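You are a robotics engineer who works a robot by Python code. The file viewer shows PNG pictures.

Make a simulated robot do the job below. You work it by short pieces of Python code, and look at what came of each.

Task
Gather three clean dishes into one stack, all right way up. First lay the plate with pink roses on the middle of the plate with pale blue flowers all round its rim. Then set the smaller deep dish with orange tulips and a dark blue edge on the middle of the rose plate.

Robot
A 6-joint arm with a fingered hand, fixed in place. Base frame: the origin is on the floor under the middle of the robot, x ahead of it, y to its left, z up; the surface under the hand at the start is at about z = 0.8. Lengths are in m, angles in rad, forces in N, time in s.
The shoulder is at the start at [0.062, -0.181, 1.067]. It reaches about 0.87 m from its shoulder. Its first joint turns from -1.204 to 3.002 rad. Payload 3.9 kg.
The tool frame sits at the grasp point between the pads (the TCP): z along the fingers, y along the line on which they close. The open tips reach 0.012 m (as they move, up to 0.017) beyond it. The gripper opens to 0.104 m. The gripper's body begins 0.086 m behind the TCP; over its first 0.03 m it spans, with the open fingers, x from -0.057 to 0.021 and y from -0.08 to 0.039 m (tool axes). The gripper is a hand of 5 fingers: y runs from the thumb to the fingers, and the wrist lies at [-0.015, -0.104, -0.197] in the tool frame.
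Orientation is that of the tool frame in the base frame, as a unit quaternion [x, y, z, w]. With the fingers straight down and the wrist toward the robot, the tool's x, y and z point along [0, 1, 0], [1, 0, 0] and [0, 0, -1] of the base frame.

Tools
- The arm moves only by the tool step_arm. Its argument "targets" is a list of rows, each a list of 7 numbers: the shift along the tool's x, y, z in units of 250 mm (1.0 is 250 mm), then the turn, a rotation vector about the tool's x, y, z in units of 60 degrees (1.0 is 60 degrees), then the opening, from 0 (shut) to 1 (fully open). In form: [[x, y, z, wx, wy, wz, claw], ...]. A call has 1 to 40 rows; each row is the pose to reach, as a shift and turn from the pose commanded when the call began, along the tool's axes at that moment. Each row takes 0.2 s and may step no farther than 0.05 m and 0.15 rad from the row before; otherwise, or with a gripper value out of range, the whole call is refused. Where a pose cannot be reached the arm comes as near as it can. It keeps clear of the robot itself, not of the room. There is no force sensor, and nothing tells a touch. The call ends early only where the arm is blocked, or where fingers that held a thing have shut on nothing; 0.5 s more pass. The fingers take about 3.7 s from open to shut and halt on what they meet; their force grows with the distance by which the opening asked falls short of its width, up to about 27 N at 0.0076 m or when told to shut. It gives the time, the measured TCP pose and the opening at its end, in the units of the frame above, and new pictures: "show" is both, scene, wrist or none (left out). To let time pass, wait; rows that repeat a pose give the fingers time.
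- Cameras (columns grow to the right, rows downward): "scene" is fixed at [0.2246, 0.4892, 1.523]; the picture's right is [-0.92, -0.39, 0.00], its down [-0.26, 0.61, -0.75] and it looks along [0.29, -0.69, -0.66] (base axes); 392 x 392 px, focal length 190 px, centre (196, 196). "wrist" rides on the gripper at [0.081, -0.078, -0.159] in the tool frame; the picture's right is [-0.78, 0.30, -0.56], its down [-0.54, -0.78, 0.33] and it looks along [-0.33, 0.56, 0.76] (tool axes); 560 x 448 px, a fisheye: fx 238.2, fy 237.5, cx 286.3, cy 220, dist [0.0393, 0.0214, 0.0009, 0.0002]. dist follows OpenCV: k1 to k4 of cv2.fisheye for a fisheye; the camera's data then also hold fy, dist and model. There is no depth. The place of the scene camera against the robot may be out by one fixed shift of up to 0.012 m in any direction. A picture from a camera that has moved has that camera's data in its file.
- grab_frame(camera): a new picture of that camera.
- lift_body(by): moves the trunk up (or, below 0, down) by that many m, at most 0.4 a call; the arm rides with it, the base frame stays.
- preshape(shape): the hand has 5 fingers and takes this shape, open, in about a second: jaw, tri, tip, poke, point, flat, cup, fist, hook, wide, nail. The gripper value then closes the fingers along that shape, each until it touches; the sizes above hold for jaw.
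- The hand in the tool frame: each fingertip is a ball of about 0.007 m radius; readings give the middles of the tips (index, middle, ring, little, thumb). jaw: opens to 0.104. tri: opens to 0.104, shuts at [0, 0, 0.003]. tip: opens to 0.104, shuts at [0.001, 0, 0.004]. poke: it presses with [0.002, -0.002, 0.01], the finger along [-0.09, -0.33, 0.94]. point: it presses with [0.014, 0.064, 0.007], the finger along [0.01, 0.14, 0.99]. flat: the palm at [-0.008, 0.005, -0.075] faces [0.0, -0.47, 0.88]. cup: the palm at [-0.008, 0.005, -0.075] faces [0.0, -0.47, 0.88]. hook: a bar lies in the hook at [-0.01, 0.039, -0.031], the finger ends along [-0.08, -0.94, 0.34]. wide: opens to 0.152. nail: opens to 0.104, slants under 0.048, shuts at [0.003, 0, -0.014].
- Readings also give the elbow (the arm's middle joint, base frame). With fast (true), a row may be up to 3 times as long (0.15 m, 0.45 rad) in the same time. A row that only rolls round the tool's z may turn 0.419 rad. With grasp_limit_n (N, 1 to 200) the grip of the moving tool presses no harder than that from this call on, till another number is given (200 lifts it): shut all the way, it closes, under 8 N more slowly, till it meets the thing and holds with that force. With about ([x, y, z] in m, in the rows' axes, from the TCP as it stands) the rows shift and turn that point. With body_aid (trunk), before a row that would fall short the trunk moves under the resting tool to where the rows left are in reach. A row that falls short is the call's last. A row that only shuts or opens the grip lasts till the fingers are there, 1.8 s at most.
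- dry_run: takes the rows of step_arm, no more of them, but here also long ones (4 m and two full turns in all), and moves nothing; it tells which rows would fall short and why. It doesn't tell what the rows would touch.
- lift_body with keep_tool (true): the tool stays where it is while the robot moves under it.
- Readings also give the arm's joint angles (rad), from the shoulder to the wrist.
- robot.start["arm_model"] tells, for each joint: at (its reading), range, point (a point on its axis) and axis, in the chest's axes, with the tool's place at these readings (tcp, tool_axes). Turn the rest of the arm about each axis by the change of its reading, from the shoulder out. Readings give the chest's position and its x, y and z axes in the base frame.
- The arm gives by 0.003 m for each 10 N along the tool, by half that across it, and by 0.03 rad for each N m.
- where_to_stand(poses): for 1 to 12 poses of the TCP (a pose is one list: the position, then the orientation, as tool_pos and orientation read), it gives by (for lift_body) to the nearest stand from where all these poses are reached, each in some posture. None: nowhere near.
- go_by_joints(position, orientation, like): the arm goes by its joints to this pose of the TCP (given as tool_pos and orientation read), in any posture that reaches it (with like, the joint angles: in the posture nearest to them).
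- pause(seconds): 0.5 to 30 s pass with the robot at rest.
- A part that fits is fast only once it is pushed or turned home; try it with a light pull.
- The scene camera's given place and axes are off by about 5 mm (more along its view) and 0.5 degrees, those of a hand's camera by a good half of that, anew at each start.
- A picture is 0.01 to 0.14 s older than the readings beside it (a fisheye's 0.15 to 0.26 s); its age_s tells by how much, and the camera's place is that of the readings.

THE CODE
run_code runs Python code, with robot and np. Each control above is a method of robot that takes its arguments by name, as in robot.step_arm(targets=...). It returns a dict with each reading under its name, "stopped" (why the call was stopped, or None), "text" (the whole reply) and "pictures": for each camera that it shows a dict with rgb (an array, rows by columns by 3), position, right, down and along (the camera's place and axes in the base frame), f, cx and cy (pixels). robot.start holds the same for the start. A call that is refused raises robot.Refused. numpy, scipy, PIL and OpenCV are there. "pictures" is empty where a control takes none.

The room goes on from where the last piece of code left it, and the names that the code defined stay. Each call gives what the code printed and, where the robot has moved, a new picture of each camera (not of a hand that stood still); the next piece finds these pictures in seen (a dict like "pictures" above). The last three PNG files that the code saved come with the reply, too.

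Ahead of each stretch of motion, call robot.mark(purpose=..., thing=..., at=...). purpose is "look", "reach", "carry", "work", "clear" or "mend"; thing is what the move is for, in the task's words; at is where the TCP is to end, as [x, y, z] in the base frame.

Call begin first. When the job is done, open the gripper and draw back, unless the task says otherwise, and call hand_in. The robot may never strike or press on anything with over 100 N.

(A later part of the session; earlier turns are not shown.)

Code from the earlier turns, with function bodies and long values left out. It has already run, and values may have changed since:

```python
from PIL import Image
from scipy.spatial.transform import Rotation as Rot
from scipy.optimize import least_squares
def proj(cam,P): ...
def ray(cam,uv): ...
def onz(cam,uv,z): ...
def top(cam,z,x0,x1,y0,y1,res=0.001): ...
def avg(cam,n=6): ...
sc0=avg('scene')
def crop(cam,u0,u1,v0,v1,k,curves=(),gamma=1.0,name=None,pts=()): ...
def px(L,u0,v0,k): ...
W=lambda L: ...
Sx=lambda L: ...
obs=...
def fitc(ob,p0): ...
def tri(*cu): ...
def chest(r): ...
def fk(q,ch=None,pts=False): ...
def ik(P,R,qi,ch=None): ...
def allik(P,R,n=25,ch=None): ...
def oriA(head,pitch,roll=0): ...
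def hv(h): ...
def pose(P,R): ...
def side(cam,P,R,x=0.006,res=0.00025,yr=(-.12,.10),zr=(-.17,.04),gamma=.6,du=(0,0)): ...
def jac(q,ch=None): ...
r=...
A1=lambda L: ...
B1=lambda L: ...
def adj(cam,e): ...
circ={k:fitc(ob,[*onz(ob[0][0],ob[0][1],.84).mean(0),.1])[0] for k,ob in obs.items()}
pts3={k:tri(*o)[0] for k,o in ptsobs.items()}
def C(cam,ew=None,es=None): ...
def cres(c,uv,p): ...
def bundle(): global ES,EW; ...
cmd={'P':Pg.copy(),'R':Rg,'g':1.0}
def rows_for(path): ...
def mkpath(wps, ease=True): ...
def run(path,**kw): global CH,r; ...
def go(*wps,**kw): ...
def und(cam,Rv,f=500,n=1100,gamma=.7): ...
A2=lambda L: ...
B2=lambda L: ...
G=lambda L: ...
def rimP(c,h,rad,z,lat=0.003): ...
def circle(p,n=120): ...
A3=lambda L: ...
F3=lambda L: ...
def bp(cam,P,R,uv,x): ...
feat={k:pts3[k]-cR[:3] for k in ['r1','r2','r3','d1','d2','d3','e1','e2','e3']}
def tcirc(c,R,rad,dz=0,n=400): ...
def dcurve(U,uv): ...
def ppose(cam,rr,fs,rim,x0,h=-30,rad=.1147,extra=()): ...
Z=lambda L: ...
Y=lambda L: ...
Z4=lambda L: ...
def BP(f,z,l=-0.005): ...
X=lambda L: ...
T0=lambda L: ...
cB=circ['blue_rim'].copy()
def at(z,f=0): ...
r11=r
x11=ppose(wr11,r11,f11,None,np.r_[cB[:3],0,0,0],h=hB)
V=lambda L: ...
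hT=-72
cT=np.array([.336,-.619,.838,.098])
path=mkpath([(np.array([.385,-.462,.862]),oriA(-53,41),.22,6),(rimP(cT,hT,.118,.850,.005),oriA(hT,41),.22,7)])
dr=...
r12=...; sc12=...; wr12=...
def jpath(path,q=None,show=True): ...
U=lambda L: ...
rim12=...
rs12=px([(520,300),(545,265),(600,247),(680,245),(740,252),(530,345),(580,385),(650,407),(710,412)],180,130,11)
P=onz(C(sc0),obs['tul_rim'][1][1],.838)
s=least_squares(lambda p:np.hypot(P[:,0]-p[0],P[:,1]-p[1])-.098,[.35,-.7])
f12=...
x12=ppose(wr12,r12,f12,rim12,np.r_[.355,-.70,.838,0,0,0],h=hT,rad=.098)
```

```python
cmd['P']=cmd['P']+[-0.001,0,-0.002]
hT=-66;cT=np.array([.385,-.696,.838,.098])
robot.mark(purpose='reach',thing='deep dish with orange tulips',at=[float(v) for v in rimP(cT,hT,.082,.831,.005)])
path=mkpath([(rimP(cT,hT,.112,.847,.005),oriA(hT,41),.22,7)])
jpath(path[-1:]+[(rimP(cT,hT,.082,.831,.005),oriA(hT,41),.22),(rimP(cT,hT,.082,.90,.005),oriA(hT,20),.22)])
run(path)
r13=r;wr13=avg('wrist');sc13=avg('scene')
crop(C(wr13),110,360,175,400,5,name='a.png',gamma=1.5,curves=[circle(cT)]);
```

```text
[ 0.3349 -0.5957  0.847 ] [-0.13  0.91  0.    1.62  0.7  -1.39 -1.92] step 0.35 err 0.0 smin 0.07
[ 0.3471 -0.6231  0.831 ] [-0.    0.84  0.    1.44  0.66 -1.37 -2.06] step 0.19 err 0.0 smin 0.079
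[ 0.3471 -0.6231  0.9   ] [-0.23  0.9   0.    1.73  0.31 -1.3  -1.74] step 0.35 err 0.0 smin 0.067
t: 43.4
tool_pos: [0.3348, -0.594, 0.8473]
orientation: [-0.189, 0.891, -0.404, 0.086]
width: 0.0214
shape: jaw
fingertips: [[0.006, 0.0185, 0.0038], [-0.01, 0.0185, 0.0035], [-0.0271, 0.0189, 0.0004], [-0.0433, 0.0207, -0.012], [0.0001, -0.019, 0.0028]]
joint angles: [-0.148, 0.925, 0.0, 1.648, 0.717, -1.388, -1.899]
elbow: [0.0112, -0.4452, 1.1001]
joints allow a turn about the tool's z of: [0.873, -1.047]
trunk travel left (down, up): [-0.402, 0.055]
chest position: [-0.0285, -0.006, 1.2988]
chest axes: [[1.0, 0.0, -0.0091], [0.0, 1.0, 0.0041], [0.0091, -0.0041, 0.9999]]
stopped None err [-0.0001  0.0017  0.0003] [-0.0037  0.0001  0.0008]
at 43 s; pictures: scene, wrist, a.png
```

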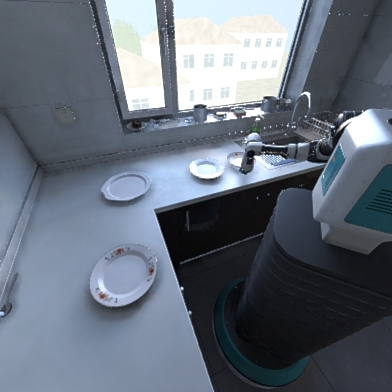

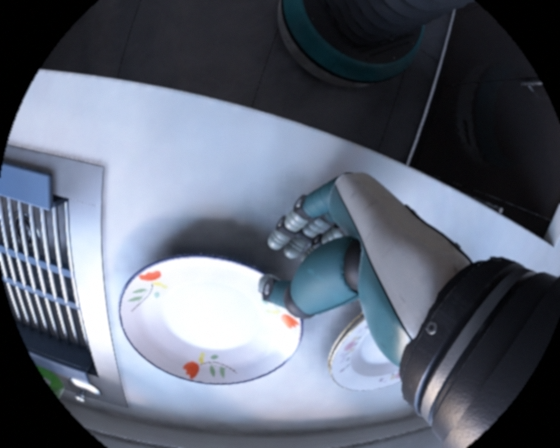

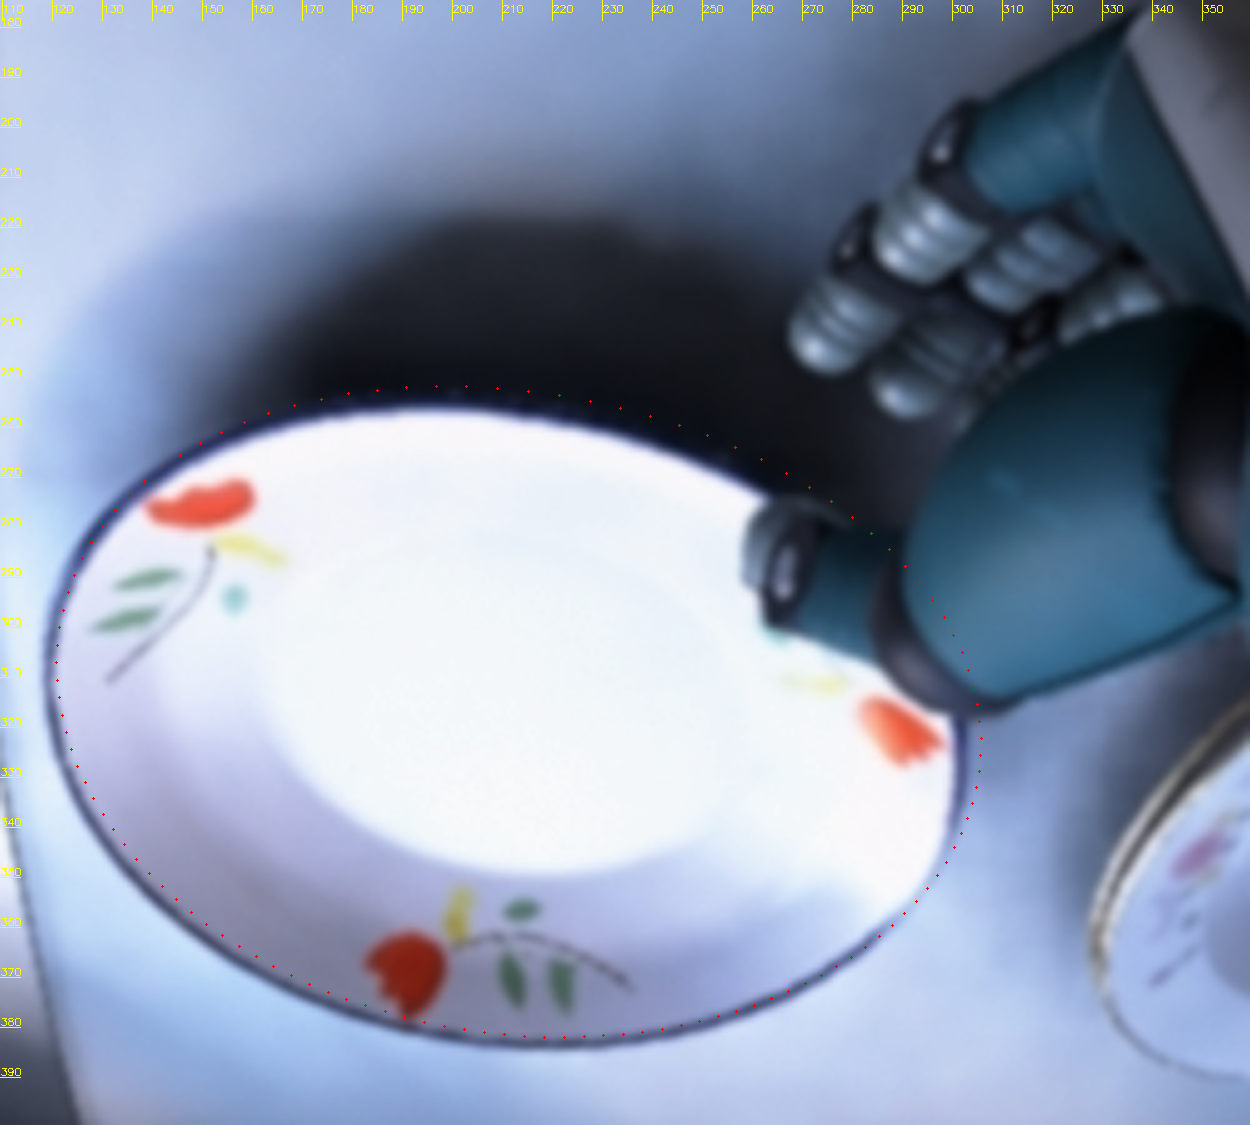

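```python
Q=lambda L:px(L,110,175,5)
f13={k:Q([u])[0] for k,u in dict(t1=(521,910),t2=(408,970),t3=(899,730),t5=(512,980),t6=(562,984)).items()}
rim13=Q([(48,670),(68,570),(130,490),(220,437),(330,408),(440,401),(550,413),(660,443),(750,482),(961,750),(950,835),(850,955),(740,1015),(560,1046),(410,1026),(270,970),(150,885),(72,770)])
x13=ppose(wr13,r13,f13,rim13,x12,h=hT,rad=.098)
# third tulip's leaves as extra features
R13=Rot.from_rotvec(x13[3:])
for k,u,like in [('u1',(235,599),'t1'),('u2',(203,505),'t2'),('u5',(148,579),'t5'),('u6',(128,619),'t6')]:
    feat[k]=R13.inv().apply(onz(C(wr13),Q([u]),x13[2]+feat[like][2])[0]-x13[:3]);print(k,np.hypot(*feat[k][:2]))
assert np.linalg.norm(x13[:2]-cT[:2])<.008
cT[:2]=x13[:2]
go((rimP(cT,hT,.0805,.831,.005),oriA(hT,41),.22,6))
r14=r;wr14=avg('wrist')
crop(C(wr14),110,360,175,400,5,name='a.png',gamma=1.2,curves=[tcirc(x13[:3],R13,.098,n=120)]);
```

```text
centre [ 0.3857 -0.7012  0.8377] droop 0.2 left-down -1.0 yaw 0.5 rms 0.37
tip depth [-0.0302 -0.0303 -0.0349 -0.0489 -0.0061] tip h [-0.0072 -0.0073 -0.0058  0.0007  0.0217]
lowest foot 0.8121207951438101 lowest rim 0.8360020525808006
u1 0.06652354168252524
u2 0.0856581490996269
u5 0.08409486471008128
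u6 0.08508502501636131
t: 45.5
tool_pos: [0.3487, -0.6283, 0.8307]
orientation: [-0.189, 0.891, -0.405, 0.086]
width: 0.0237
shape: jaw
fingertips: [[0.0062, 0.0189, 0.004], [-0.01, 0.0185, 0.0035], [-0.0271, 0.0189, 0.0004], [-0.0433, 0.0207, -0.012], [0.0001, -0.019, 0.0028]]
joint angles: [-0.009, 0.859, 0.0, 1.436, 0.679, -1.363, -2.063]
elbow: [0.0403, -0.4315, 1.0852]
joints allow a turn about the tool's z of: [1.222, -1.047]
trunk travel left (down, up): [-0.402, 0.055]
chest position: [-0.0282, -0.006, 1.2988]
chest axes: [[1.0, 0.0, -0.0093], [0.0, 1.0, 0.0042], [0.0093, -0.0042, 0.9999]]
stopped None err [ 0.0003  0.0014 -0.0003] [-0.0019  0.0005  0.0006]
at 46 s; pictures: scene, wrist, a.png
```

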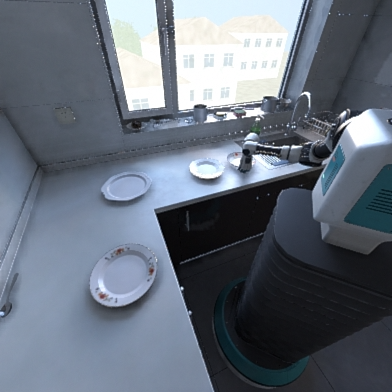

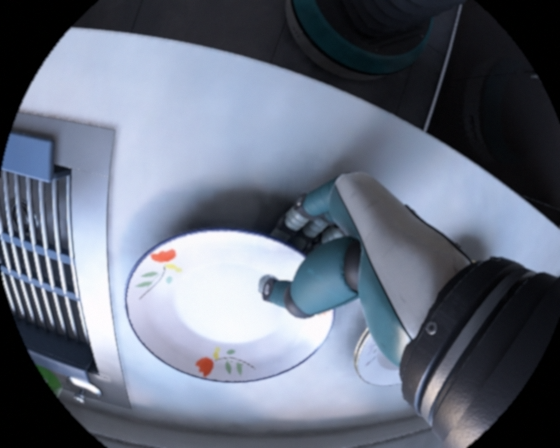

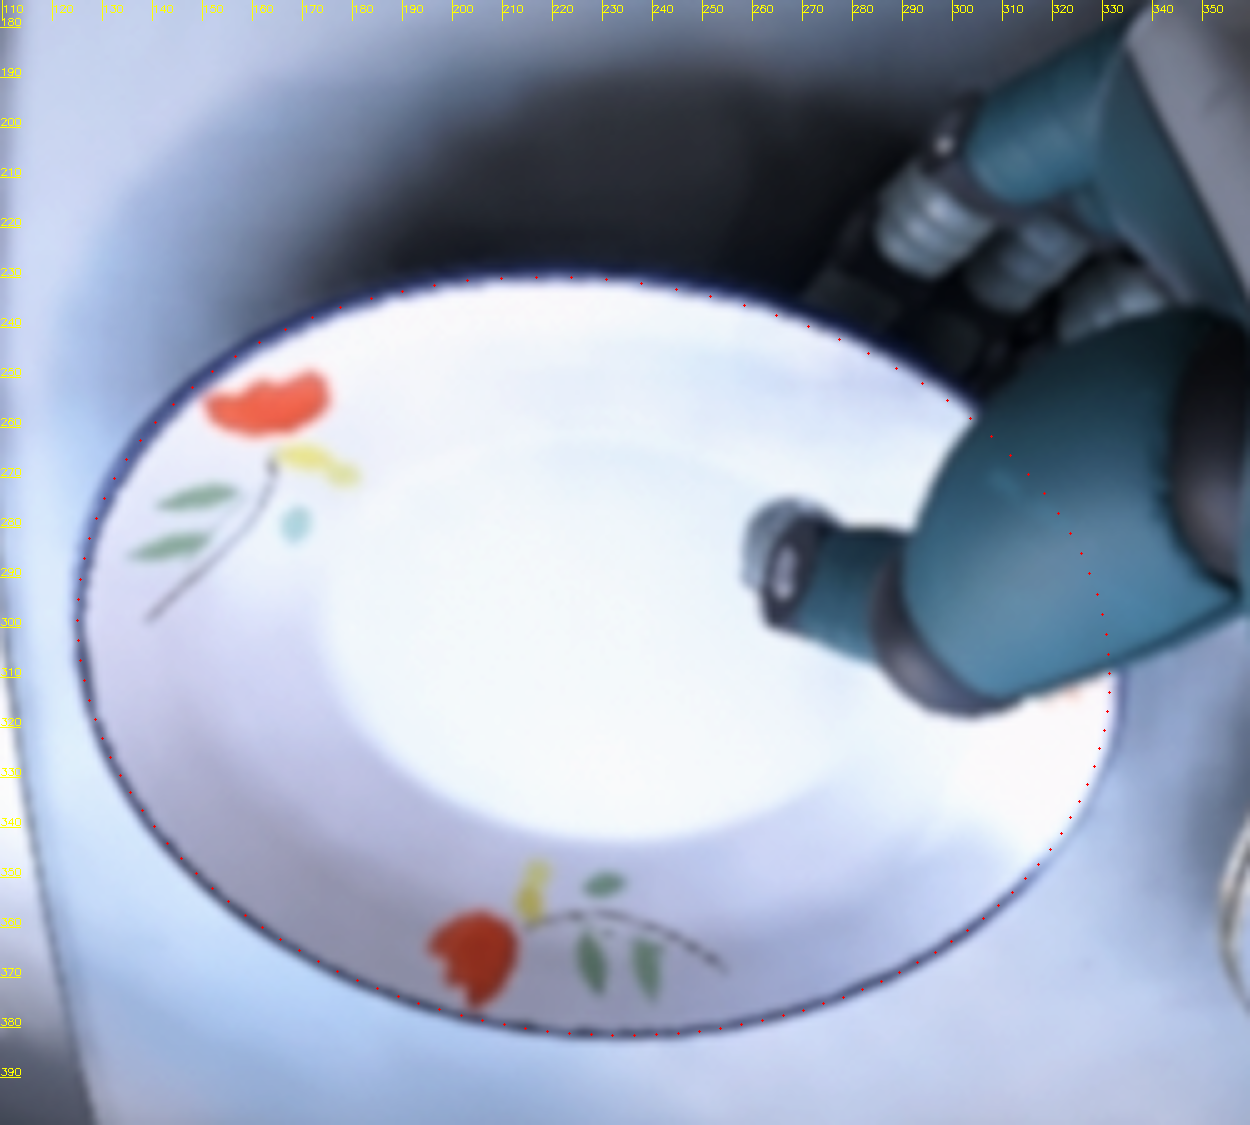

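```python
run([(cmd['P'],cmd['R'],0.0)]*2,grasp_limit_n=200)
assert r['width']>0.002
robot.mark(purpose='carry',thing='deep dish with orange tulips',at=[float(v) for v in rimP(x11,-48,.082,.852)])
Pa=cmd['P'].copy()
path=mkpath([(Pa+[0,0,.015],oriA(hT,32),0,4),(Pa+[0,0,.068],oriA(hT,21),0,7)])
run(path)
r15=r;wr15=avg('wrist');sc15=avg('scene')
crop(C(wr15),110,360,175,400,5,name='a.png',gamma=1.2);
crop(sc15,180,290,130,200,11,name='b.png',gamma=1);
```

```text
t: 47.9
tool_pos: [0.3484, -0.6282, 0.8305]
orientation: [-0.19, 0.891, -0.404, 0.087]
width: 0.0076
shape: jaw
fingertips: [[0.0059, 0.0161, 0.0044], [-0.0112, 0.0166, 0.004], [-0.0278, 0.0148, 0.0001], [-0.0418, 0.0161, -0.0121], [0.001, 0.0017, 0.0016]]
joint angles: [-0.009, 0.86, 0.0, 1.436, 0.679, -1.363, -2.063]
elbow: [0.0403, -0.4315, 1.0852]
joints allow a turn about the tool's z of: [1.222, -1.047]
trunk travel left (down, up): [-0.402, 0.055]
chest position: [-0.0282, -0.006, 1.2988]
chest axes: [[1.0, 0.0001, -0.0093], [0.0, 1.0, 0.0041], [0.0093, -0.0041, 0.9999]]
stopped None err [ 0.      0.0015 -0.0005] [-0.0035 -0.0025 -0.0002]
t: 50.5
tool_pos: [0.3487, -0.6297, 0.8998]
orientation: [-0.174, 0.807, -0.552, 0.117]
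width: 0.0077
shape: jaw
fingertips: [[0.0047, 0.0164, 0.0031], [-0.011, 0.0153, 0.004], [-0.0282, 0.01, -0.001], [-0.0418, 0.0139, -0.0135], [0.0009, 0.0006, 0.0011]]
joint angles: [-0.241, 0.946, 0.0, 1.733, 0.363, -1.292, -1.738]
elbow: [-0.007, -0.4524, 1.1056]
joints allow a turn about the tool's z of: [0.349, -1.396]
trunk travel left (down, up): [-0.402, 0.055]
chest position: [-0.0282, -0.0065, 1.2988]
chest axes: [[1.0, 0.0, -0.0093], [0.0, 1.0, 0.0046], [0.0093, -0.0046, 0.9999]]
stopped None err [ 0.0003 -0.      0.0008] [-0.0051 -0.0022 -0.0043]
at 50 s; pictures: scene, wrist, a.png, b.png
```

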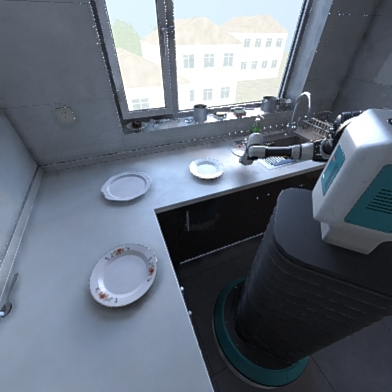

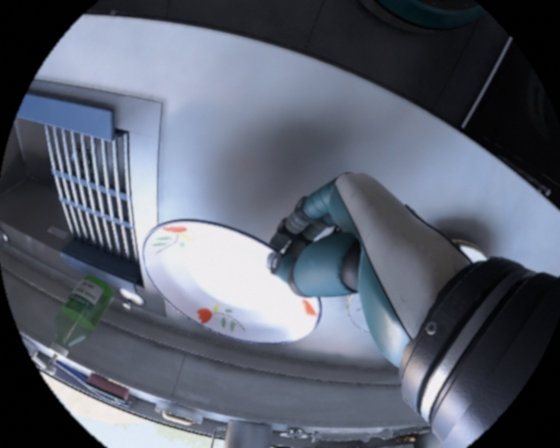

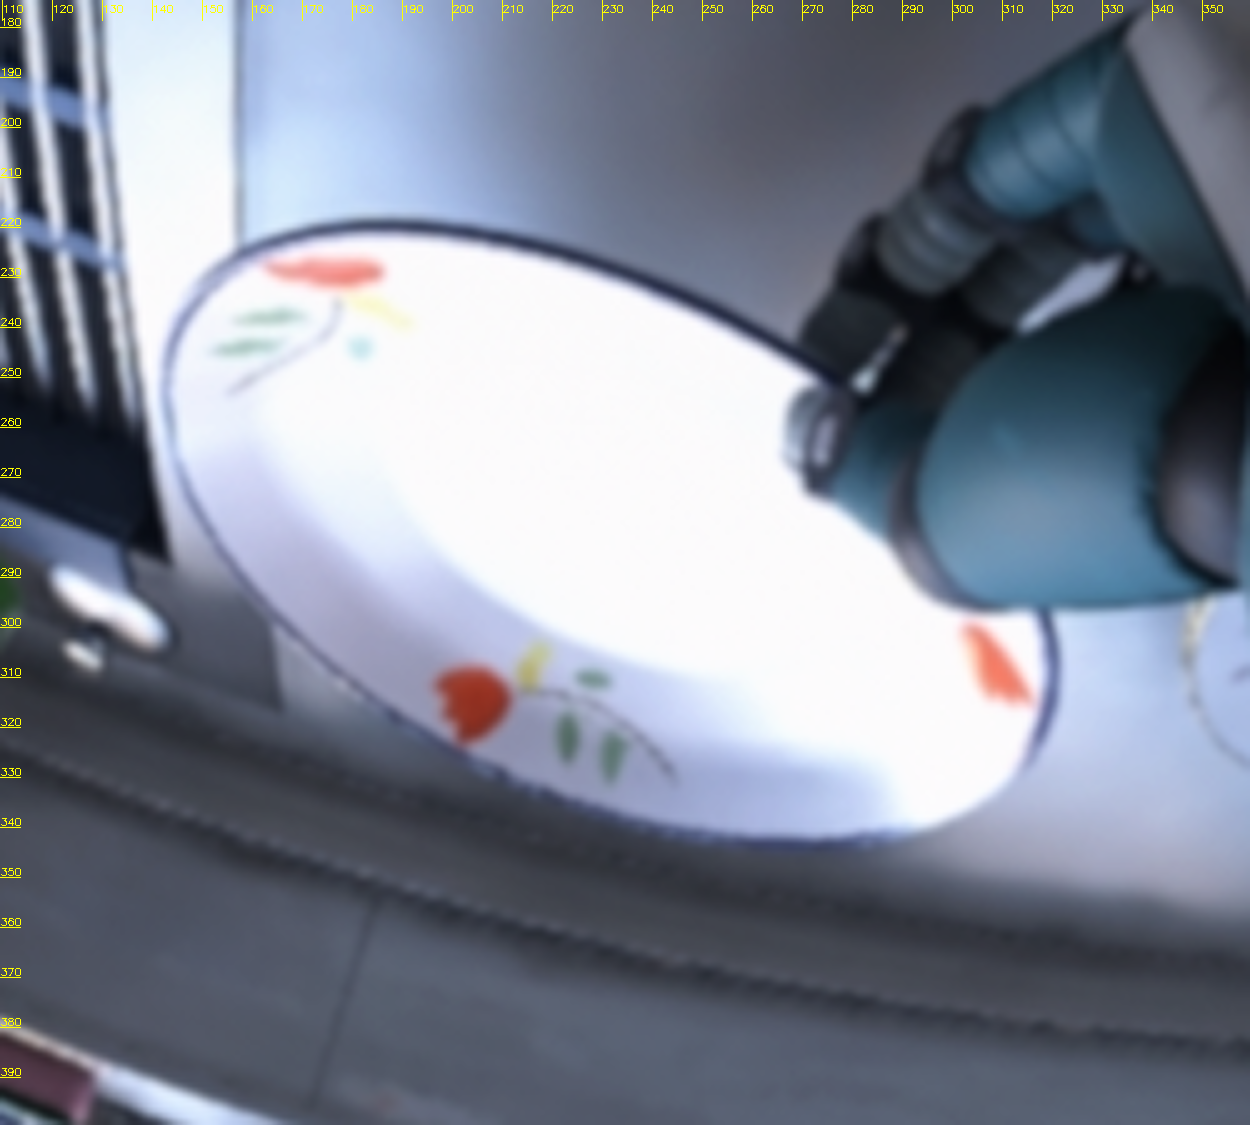

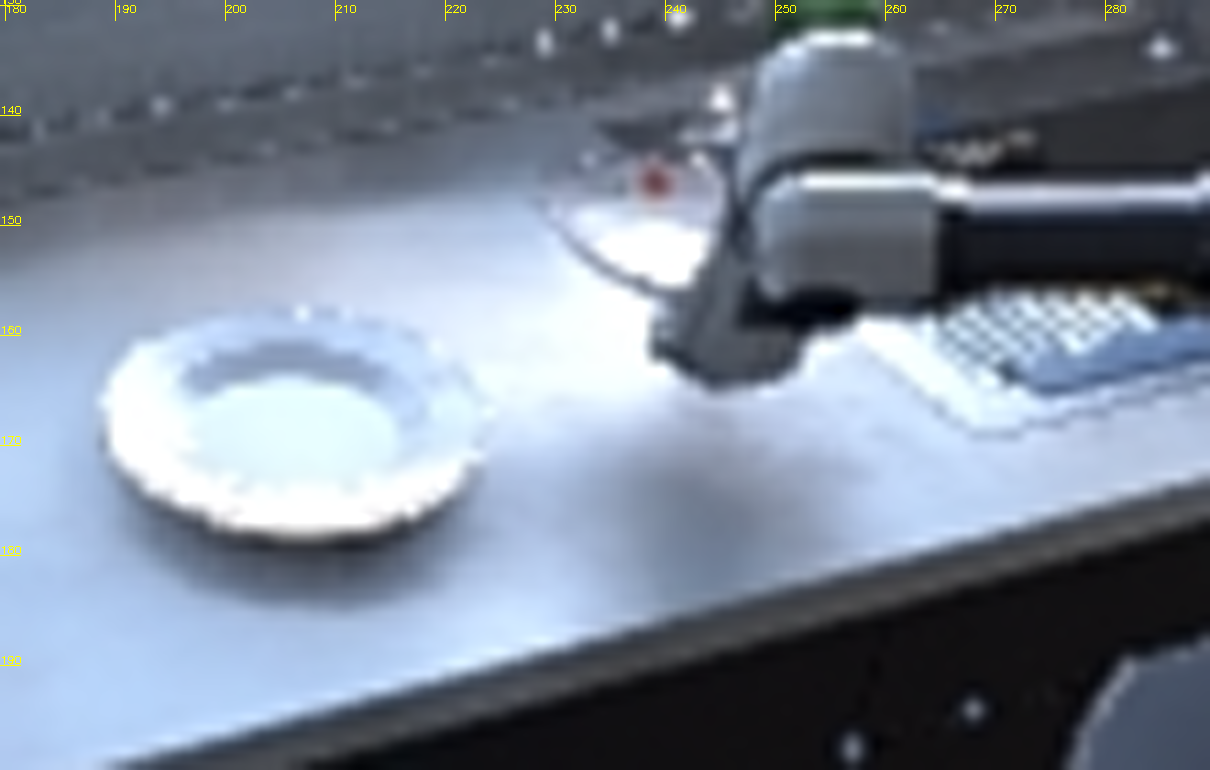

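```python
f15={k:Q([u])[0] for k,u in dict(t1=(594,679),t2=(473,699),t3=(995,668),t5=(568,737),t6=(611,756),u1=(360,348),u2=(330,271),u5=(270,317),u6=(246,347)).items()}
rim15=Q([(166,390),(180,320),(230,262),(310,231),(400,225),(500,237),(620,272),(730,320),(830,373),(1045,615),(1055,680),(1030,762),(900,837),(790,846),(660,832),(500,778),(380,707),(260,603),(185,490)])
x15=ppose(wr15,r15,f15,None,x13+[0,0,.07,0,0,0],h=hT,rad=.098)
x15=ppose(wr15,r15,f15,rim15,x15,h=hT,rad=.098)
d=x15[:3]-r15['tool_pos'];print('in hand',d@hv(hT),d@hv(hT+90),d[2])
```

```text
centre [ 0.3793 -0.7064  0.8998] droop 4.2 left-down -6.3 yaw -5.4 rms 0.36
tip depth [ 0.0137  0.0141  0.0068 -0.0103  0.0165] tip h [-0.0224 -0.0234 -0.0188 -0.0204 -0.0072]
lowest foot 0.867254163186962 lowest rim 0.8869279027847013
centre [ 0.3795 -0.7065  0.9003] droop 4.0 left-down -6.2 yaw -5.6 rms 0.43
tip depth [ 0.0136  0.014   0.0067 -0.0104  0.0164] tip h [-0.0226 -0.0236 -0.019  -0.0205 -0.0074]
lowest foot 0.8677903043811533 lowest rim 0.8875450008484258
in hand 0.08270008917248649 -0.003115255171774992 0.0004526526155474997
at 50 s; pictures: none, as the robot has not moved
```

```python
hP=-50
def oriP(h,p,ro=-6): return Rot.from_rotvec(np.radians(ro)*hv(h))*oriA(h,p)
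R15=Rot.from_quat(r15['orientation']);cin=R15.inv().apply(x15[:3]-r15['tool_pos']);Rin=R15.inv()*Rot.from_rotvec(x15[3:])
Rp=oriP(hP,21);print('normal',(Rp*Rin).apply([0,0,1]))
cS=np.array([.5712,-.5108])
Pp=np.r_[cS+.002*hv(hP)[:2]-Rp.apply(cin)[:2],.893]
path=mkpath([(np.r_[(cmd['P'][:2]+Pp[:2])/2,.908],oriP(-58,20,-4),0,7),(Pp,Rp,0,7)])
dr=robot.dry_run(targets=rows_for(path+[(np.r_[Pp[:2],.858],oriP(hP,46),0),(np.r_[Pp[:2],.858]-.04*hv(hP),oriP(hP,46),0)]));print(dr['text'])
if 'every row is in reach' in dr['text']:
    run(path)
    r16=r;wr16=avg('wrist');sc16=avg('scene')
    crop(C(wr16),110,360,150,375,5,name='a.png',gamma=1.2,curves=[circle(np.r_[x11[:3],.1147])]);
    crop(sc16,180,290,130,200,11,name='b.png',gamma=1);
```

```text
normal [ 0.0357 -0.055   0.9978]
every row is in reach
fingertips at the last pose, as now bent (base frame): [[0.485, -0.412, 0.846], [0.498, -0.403, 0.845], [0.512, -0.392, 0.85], [0.517, -0.374, 0.855], [0.495, -0.416, 0.858]]
t: 54.4
tool_pos: [0.5233, -0.4459, 0.8935]
orientation: [-0.31, 0.764, -0.546, 0.152]
width: 0.0076
shape: jaw
fingertips: [[0.0047, 0.0164, 0.0031], [-0.011, 0.0153, 0.004], [-0.0282, 0.01, -0.001], [-0.0419, 0.0116, -0.0134], [0.0009, 0.0006, 0.0011]]
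joint angles: [0.372, 0.18, 0.0, 1.393, -0.307, -1.443, -2.349]
elbow: [0.1558, -0.2383, 1.0045]
joints allow a turn about the tool's z of: [1.571, -1.222]
trunk travel left (down, up): [-0.402, 0.055]
chest position: [-0.0266, -0.0046, 1.2993]
chest axes: [[0.9999, 0.0, -0.0105], [0.0, 1.0, 0.003], [0.0105, -0.003, 0.9999]]
stopped None err [0.0014 0.001  0.0005] [-0.002   0.0008 -0.0015]
at 54 s; pictures: scene, wrist, a.png, b.png
```

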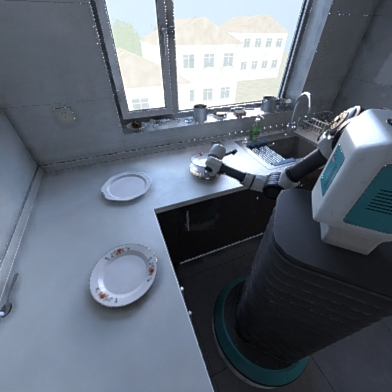

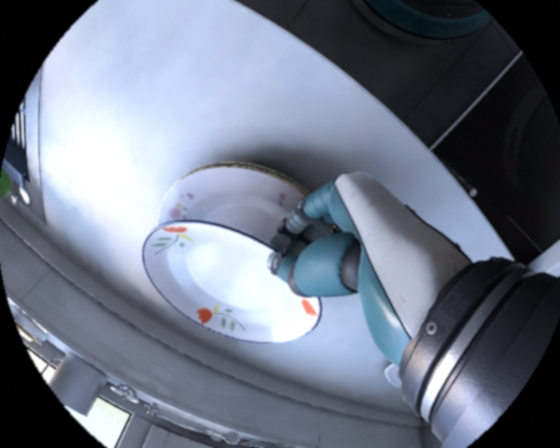

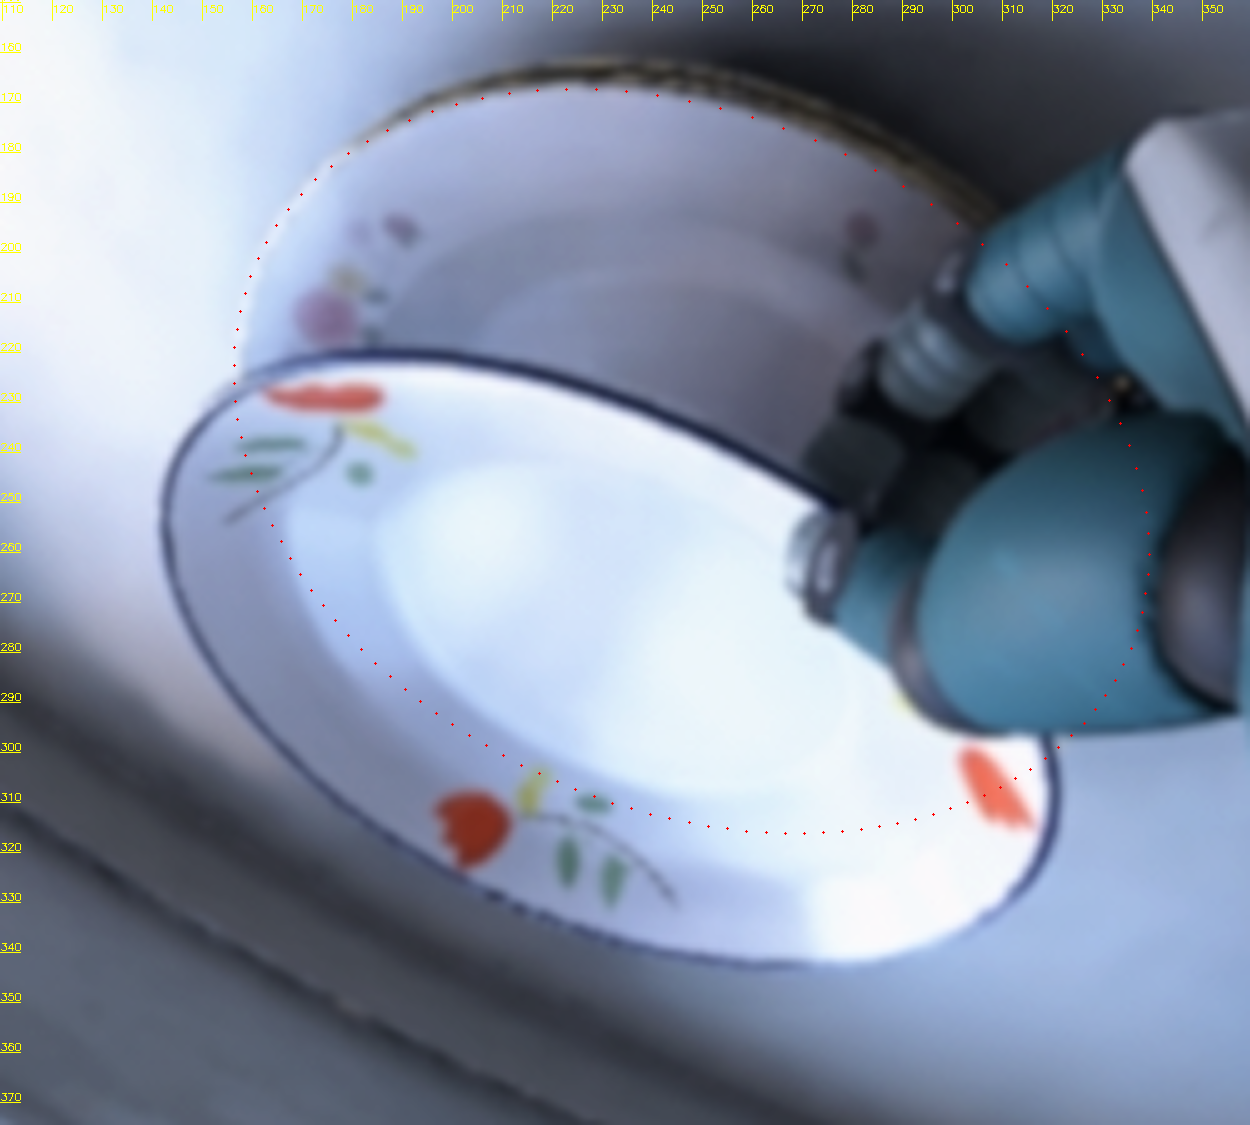

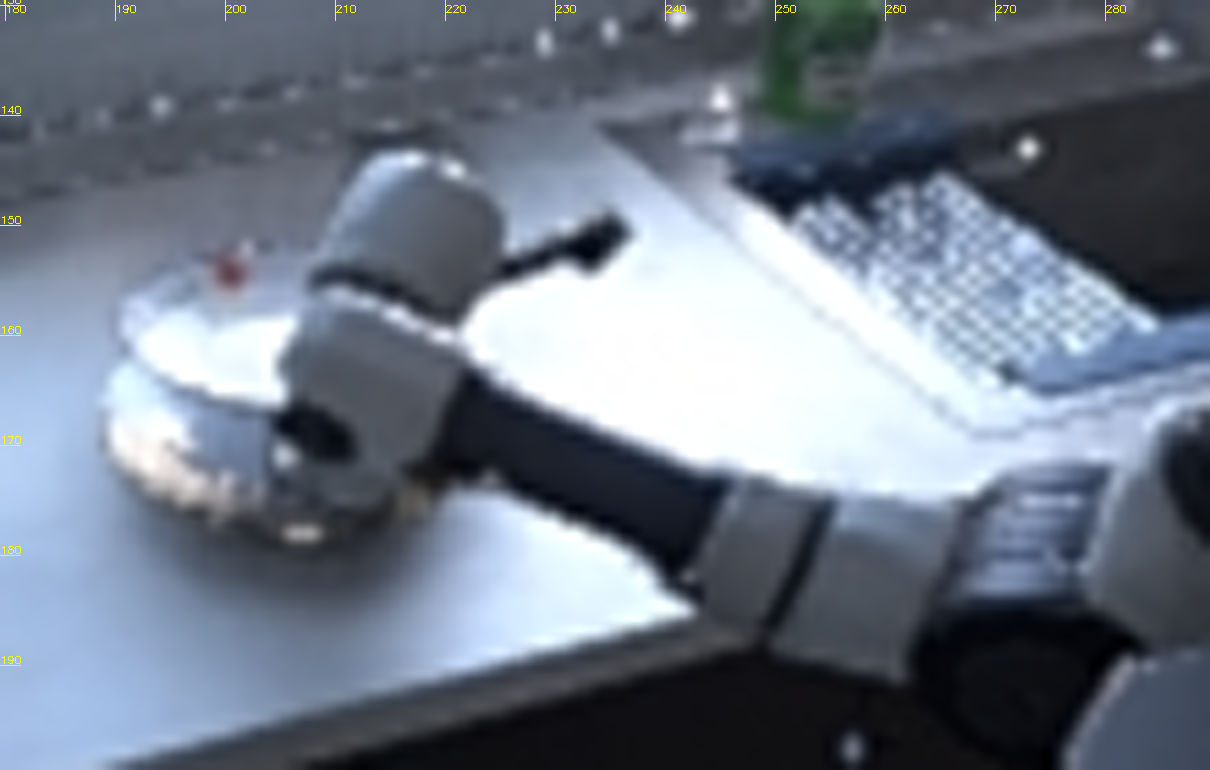

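```python
Pq=cmd['P']-.001*hv(hP+90)
def aq(z,f=0): return np.r_[Pq[:2],z]+f*hv(hP)
go((aq(.871),oriP(hP,31),0,5))
go((aq(.8575),oriP(hP,46,-4),0,6),grasp_limit_n=8)
r17=r;wr17=avg('wrist');sc17=avg('scene')
crop(C(wr17),110,360,175,400,5,name='a.png',gamma=1.2,curves=[circle(np.r_[x11[:3],.1147])]);
crop(sc17,180,290,130,200,11,name='b.png',gamma=1);
```

```text
t: 55.8
tool_pos: [0.5206, -0.447, 0.8736]
orientation: [-0.322, 0.808, -0.476, 0.128]
width: 0.0069
shape: jaw
fingertips: [[0.0048, 0.0151, 0.0025], [-0.011, 0.0153, 0.004], [-0.0282, 0.01, -0.001], [-0.0419, 0.0116, -0.0134], [0.0004, 0.0006, 0.0012]]
joint angles: [0.443, 0.218, 0.0, 1.309, -0.141, -1.548, -2.377]
elbow: [0.1765, -0.2522, 1.0204]
joints allow a turn about the tool's z of: [1.745, -1.047]
trunk travel left (down, up): [-0.402, 0.055]
chest position: [-0.0266, -0.0045, 1.2993]
chest axes: [[0.9999, 0.0, -0.0105], [0.0, 1.0, 0.0029], [0.0105, -0.0029, 0.9999]]
stopped None err [-0.0005  0.0005  0.0026] [-0.0012 -0.0058  0.0021]
t: 57.4
tool_pos: [0.5208, -0.4468, 0.8578]
orientation: [-0.33, 0.866, -0.362, 0.098]
width: 0.0067
shape: jaw
fingertips: [[0.0066, 0.015, 0.0039], [-0.011, 0.0153, 0.004], [-0.0283, 0.0105, 0.0009], [-0.0422, 0.0118, -0.013], [-0.001, 0.002, 0.001]]
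joint angles: [0.583, 0.281, 0.0, 1.136, 0.099, -1.679, -2.412]
elbow: [0.2057, -0.2708, 1.0513]
joints allow a turn about the tool's z of: [2.094, -0.698]
trunk travel left (down, up): [-0.402, 0.055]
chest position: [-0.0266, -0.0043, 1.2993]
chest axes: [[0.9999, 0.0, -0.0105], [0.0, 1.0, 0.0028], [0.0105, -0.0028, 0.9999]]
stopped None err [-0.0003  0.0007  0.0003] [-0.0012 -0.0018 -0.0011]
at 57 s; pictures: scene, wrist, a.png, b.png
```

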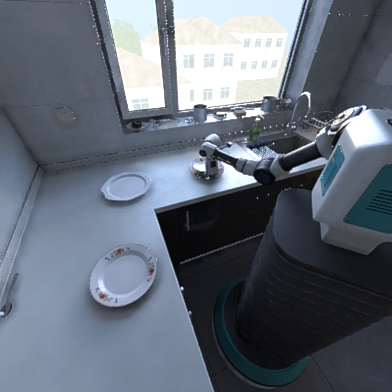

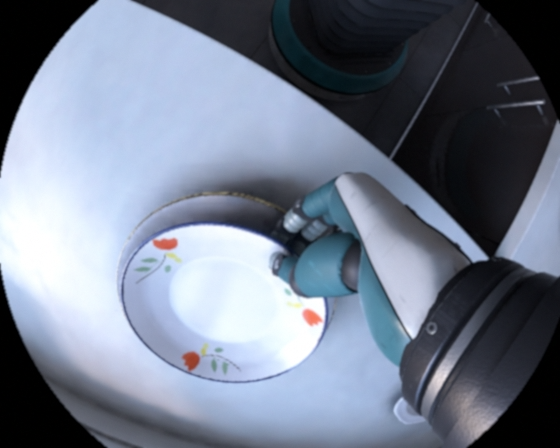

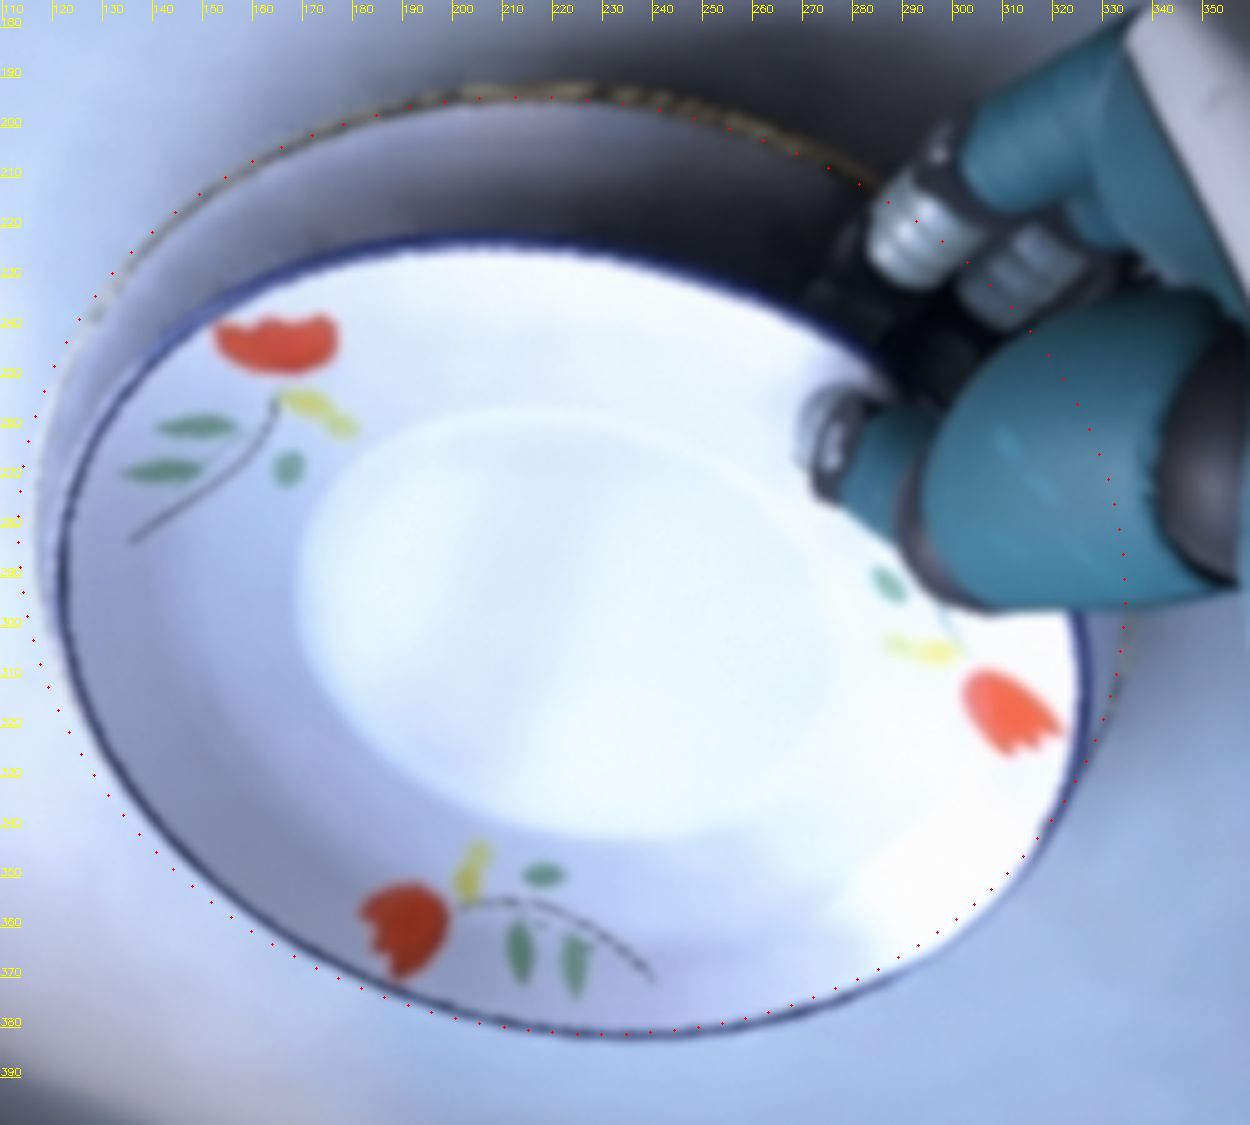

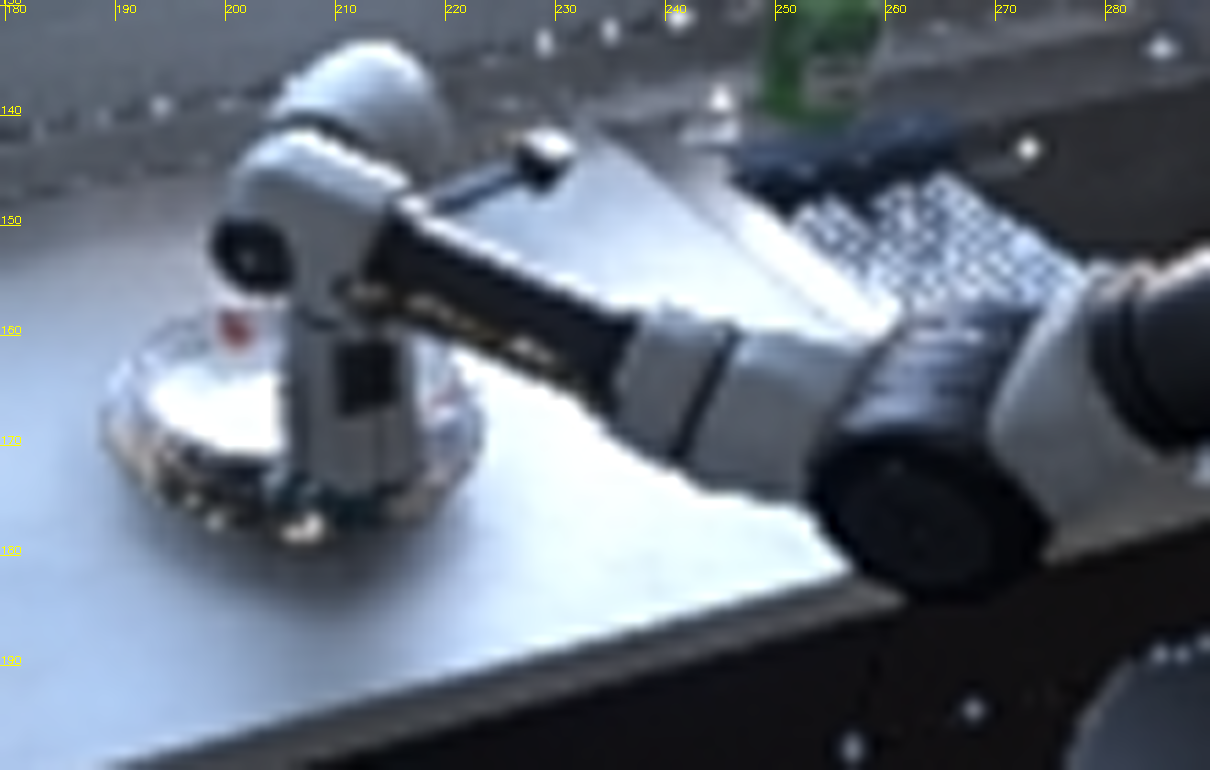

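```python
f17={k:Q([u])[0] for k,u in dict(t1=(544,875),t2=(407,927),t3=(1008,712),t4=(889,584),t5=(520,952),t6=(574,963),u1=(288,469),u2=(280,346),u5=(197,427),u6=(165,471)).items()}
rim17=Q([(62,570),(75,470),(130,375),(230,295),(350,252),(480,240),(600,250),(720,283),(820,328),(1080,630),(1085,720),(1055,835),(930,957),(780,1019),(630,1037),(480,1016),(330,960),(200,865),(105,740),(70,650)])
x17=ppose(wr17,r17,f17,None,np.r_[cS,.855,0,0,.2],h=hP,rad=.098)
x17=ppose(wr17,r17,f17,rim17,x17,h=hP,rad=.098)
def fit2(cam,uv,z,rad):
    P=onz(C(cam),uv,z);s=least_squares(lambda p:np.hypot(P[:,0]-p[0],P[:,1]-p[1])-rad,cS);s3=least_squares(lambda p:np.hypot(P[:,0]-p[0],P[:,1]-p[1])-p[2],[*cS,rad]);print(s.x,s.fun.std().round(4),s3.x);return s.x
c17=fit2(wr17,Q([(40,590),(36,480),(55,390),(95,315),(150,245),(230,180),(330,130),(440,102),(550,96),(660,106),(770,137),(860,180),(1128,650),(1112,712)]),.835,.1147)
d=np.r_[x17[:2]-c17,0];print(d@hv(hP),d@hv(hP+90))
```

```text
centre [ 0.571  -0.511   0.8561] droop 6.0 left-down -1.8 yaw 9.6 rms 0.38
tip depth [ 0.01    0.0093  0.0059 -0.0101  0.0163] tip h [-0.0201 -0.0222 -0.0183 -0.0118 -0.0091]
lowest foot 0.8248406353890024 lowest rim 0.8453754545593816
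centre [ 0.571  -0.511   0.8563] droop 6.4 left-down -1.8 yaw 9.5 rms 0.37
tip depth [ 0.0101  0.0094  0.006  -0.0101  0.0163] tip h [-0.021  -0.0231 -0.0192 -0.0128 -0.01  ]
lowest foot 0.8246503152163194 lowest rim 0.8449131482463069
[ 0.572  -0.5086] 0.0005 [ 0.5712 -0.5083  0.114 ]
0.0012984447370550927 -0.002316100601394108
at 57 s; pictures: none, as the robot has not moved
```

```python
Pend=aq(.95,-.13)
robot.mark(purpose='clear',thing='deep dish with orange tulips',at=[float(v) for v in Pend])
Rr=oriP(hP,46,-3)
run([(aq(.8562,.002),Rr,.17)]*3+[(aq(z,f),Rr,g) for z,f,g in [(.8562,-.002,.17),(.8566,-.008,.17),(.8575,-.015,.17),(.860,-.023,.17),(.865,-.033,.22),(.871,-.044,.27),(.875,-.050,.32)]])
r18=r;wr18=avg('wrist');sc18=avg('scene')
crop(C(wr18),100,350,205,430,5,name='a.png',gamma=1.2,curves=[circle(np.r_[x11[:3],.1147])]);
crop(sc18,180,290,130,200,11,name='b.png',gamma=1);
```

```text
t: 59.9
tool_pos: [0.4882, -0.4074, 0.8763]
orientation: [-0.328, 0.868, -0.358, 0.103]
width: 0.0333
shape: jaw
fingertips: [[0.0067, 0.023, 0.0045], [-0.0113, 0.0249, 0.0035], [-0.0271, 0.0242, -0.0007], [-0.0416, 0.0257, -0.0138], [0.0005, -0.0241, 0.0029]]
joint angles: [0.447, 0.246, 0.0, 1.435, 0.103, -1.834, -2.346]
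elbow: [0.1743, -0.2616, 1.0232]
joints allow a turn about the tool's z of: [5.061, -0.698]
trunk travel left (down, up): [-0.402, 0.055]
chest position: [-0.0269, -0.0042, 1.2993]
chest axes: [[0.9999, 0.0, -0.0103], [0.0, 1.0, 0.0027], [0.0103, -0.0027, 0.9999]]
stopped None err [-0.0008  0.0018  0.0013] [-0.0059  0.0013 -0.004 ]
at 60 s; pictures: scene, wrist, a.png, b.png
```

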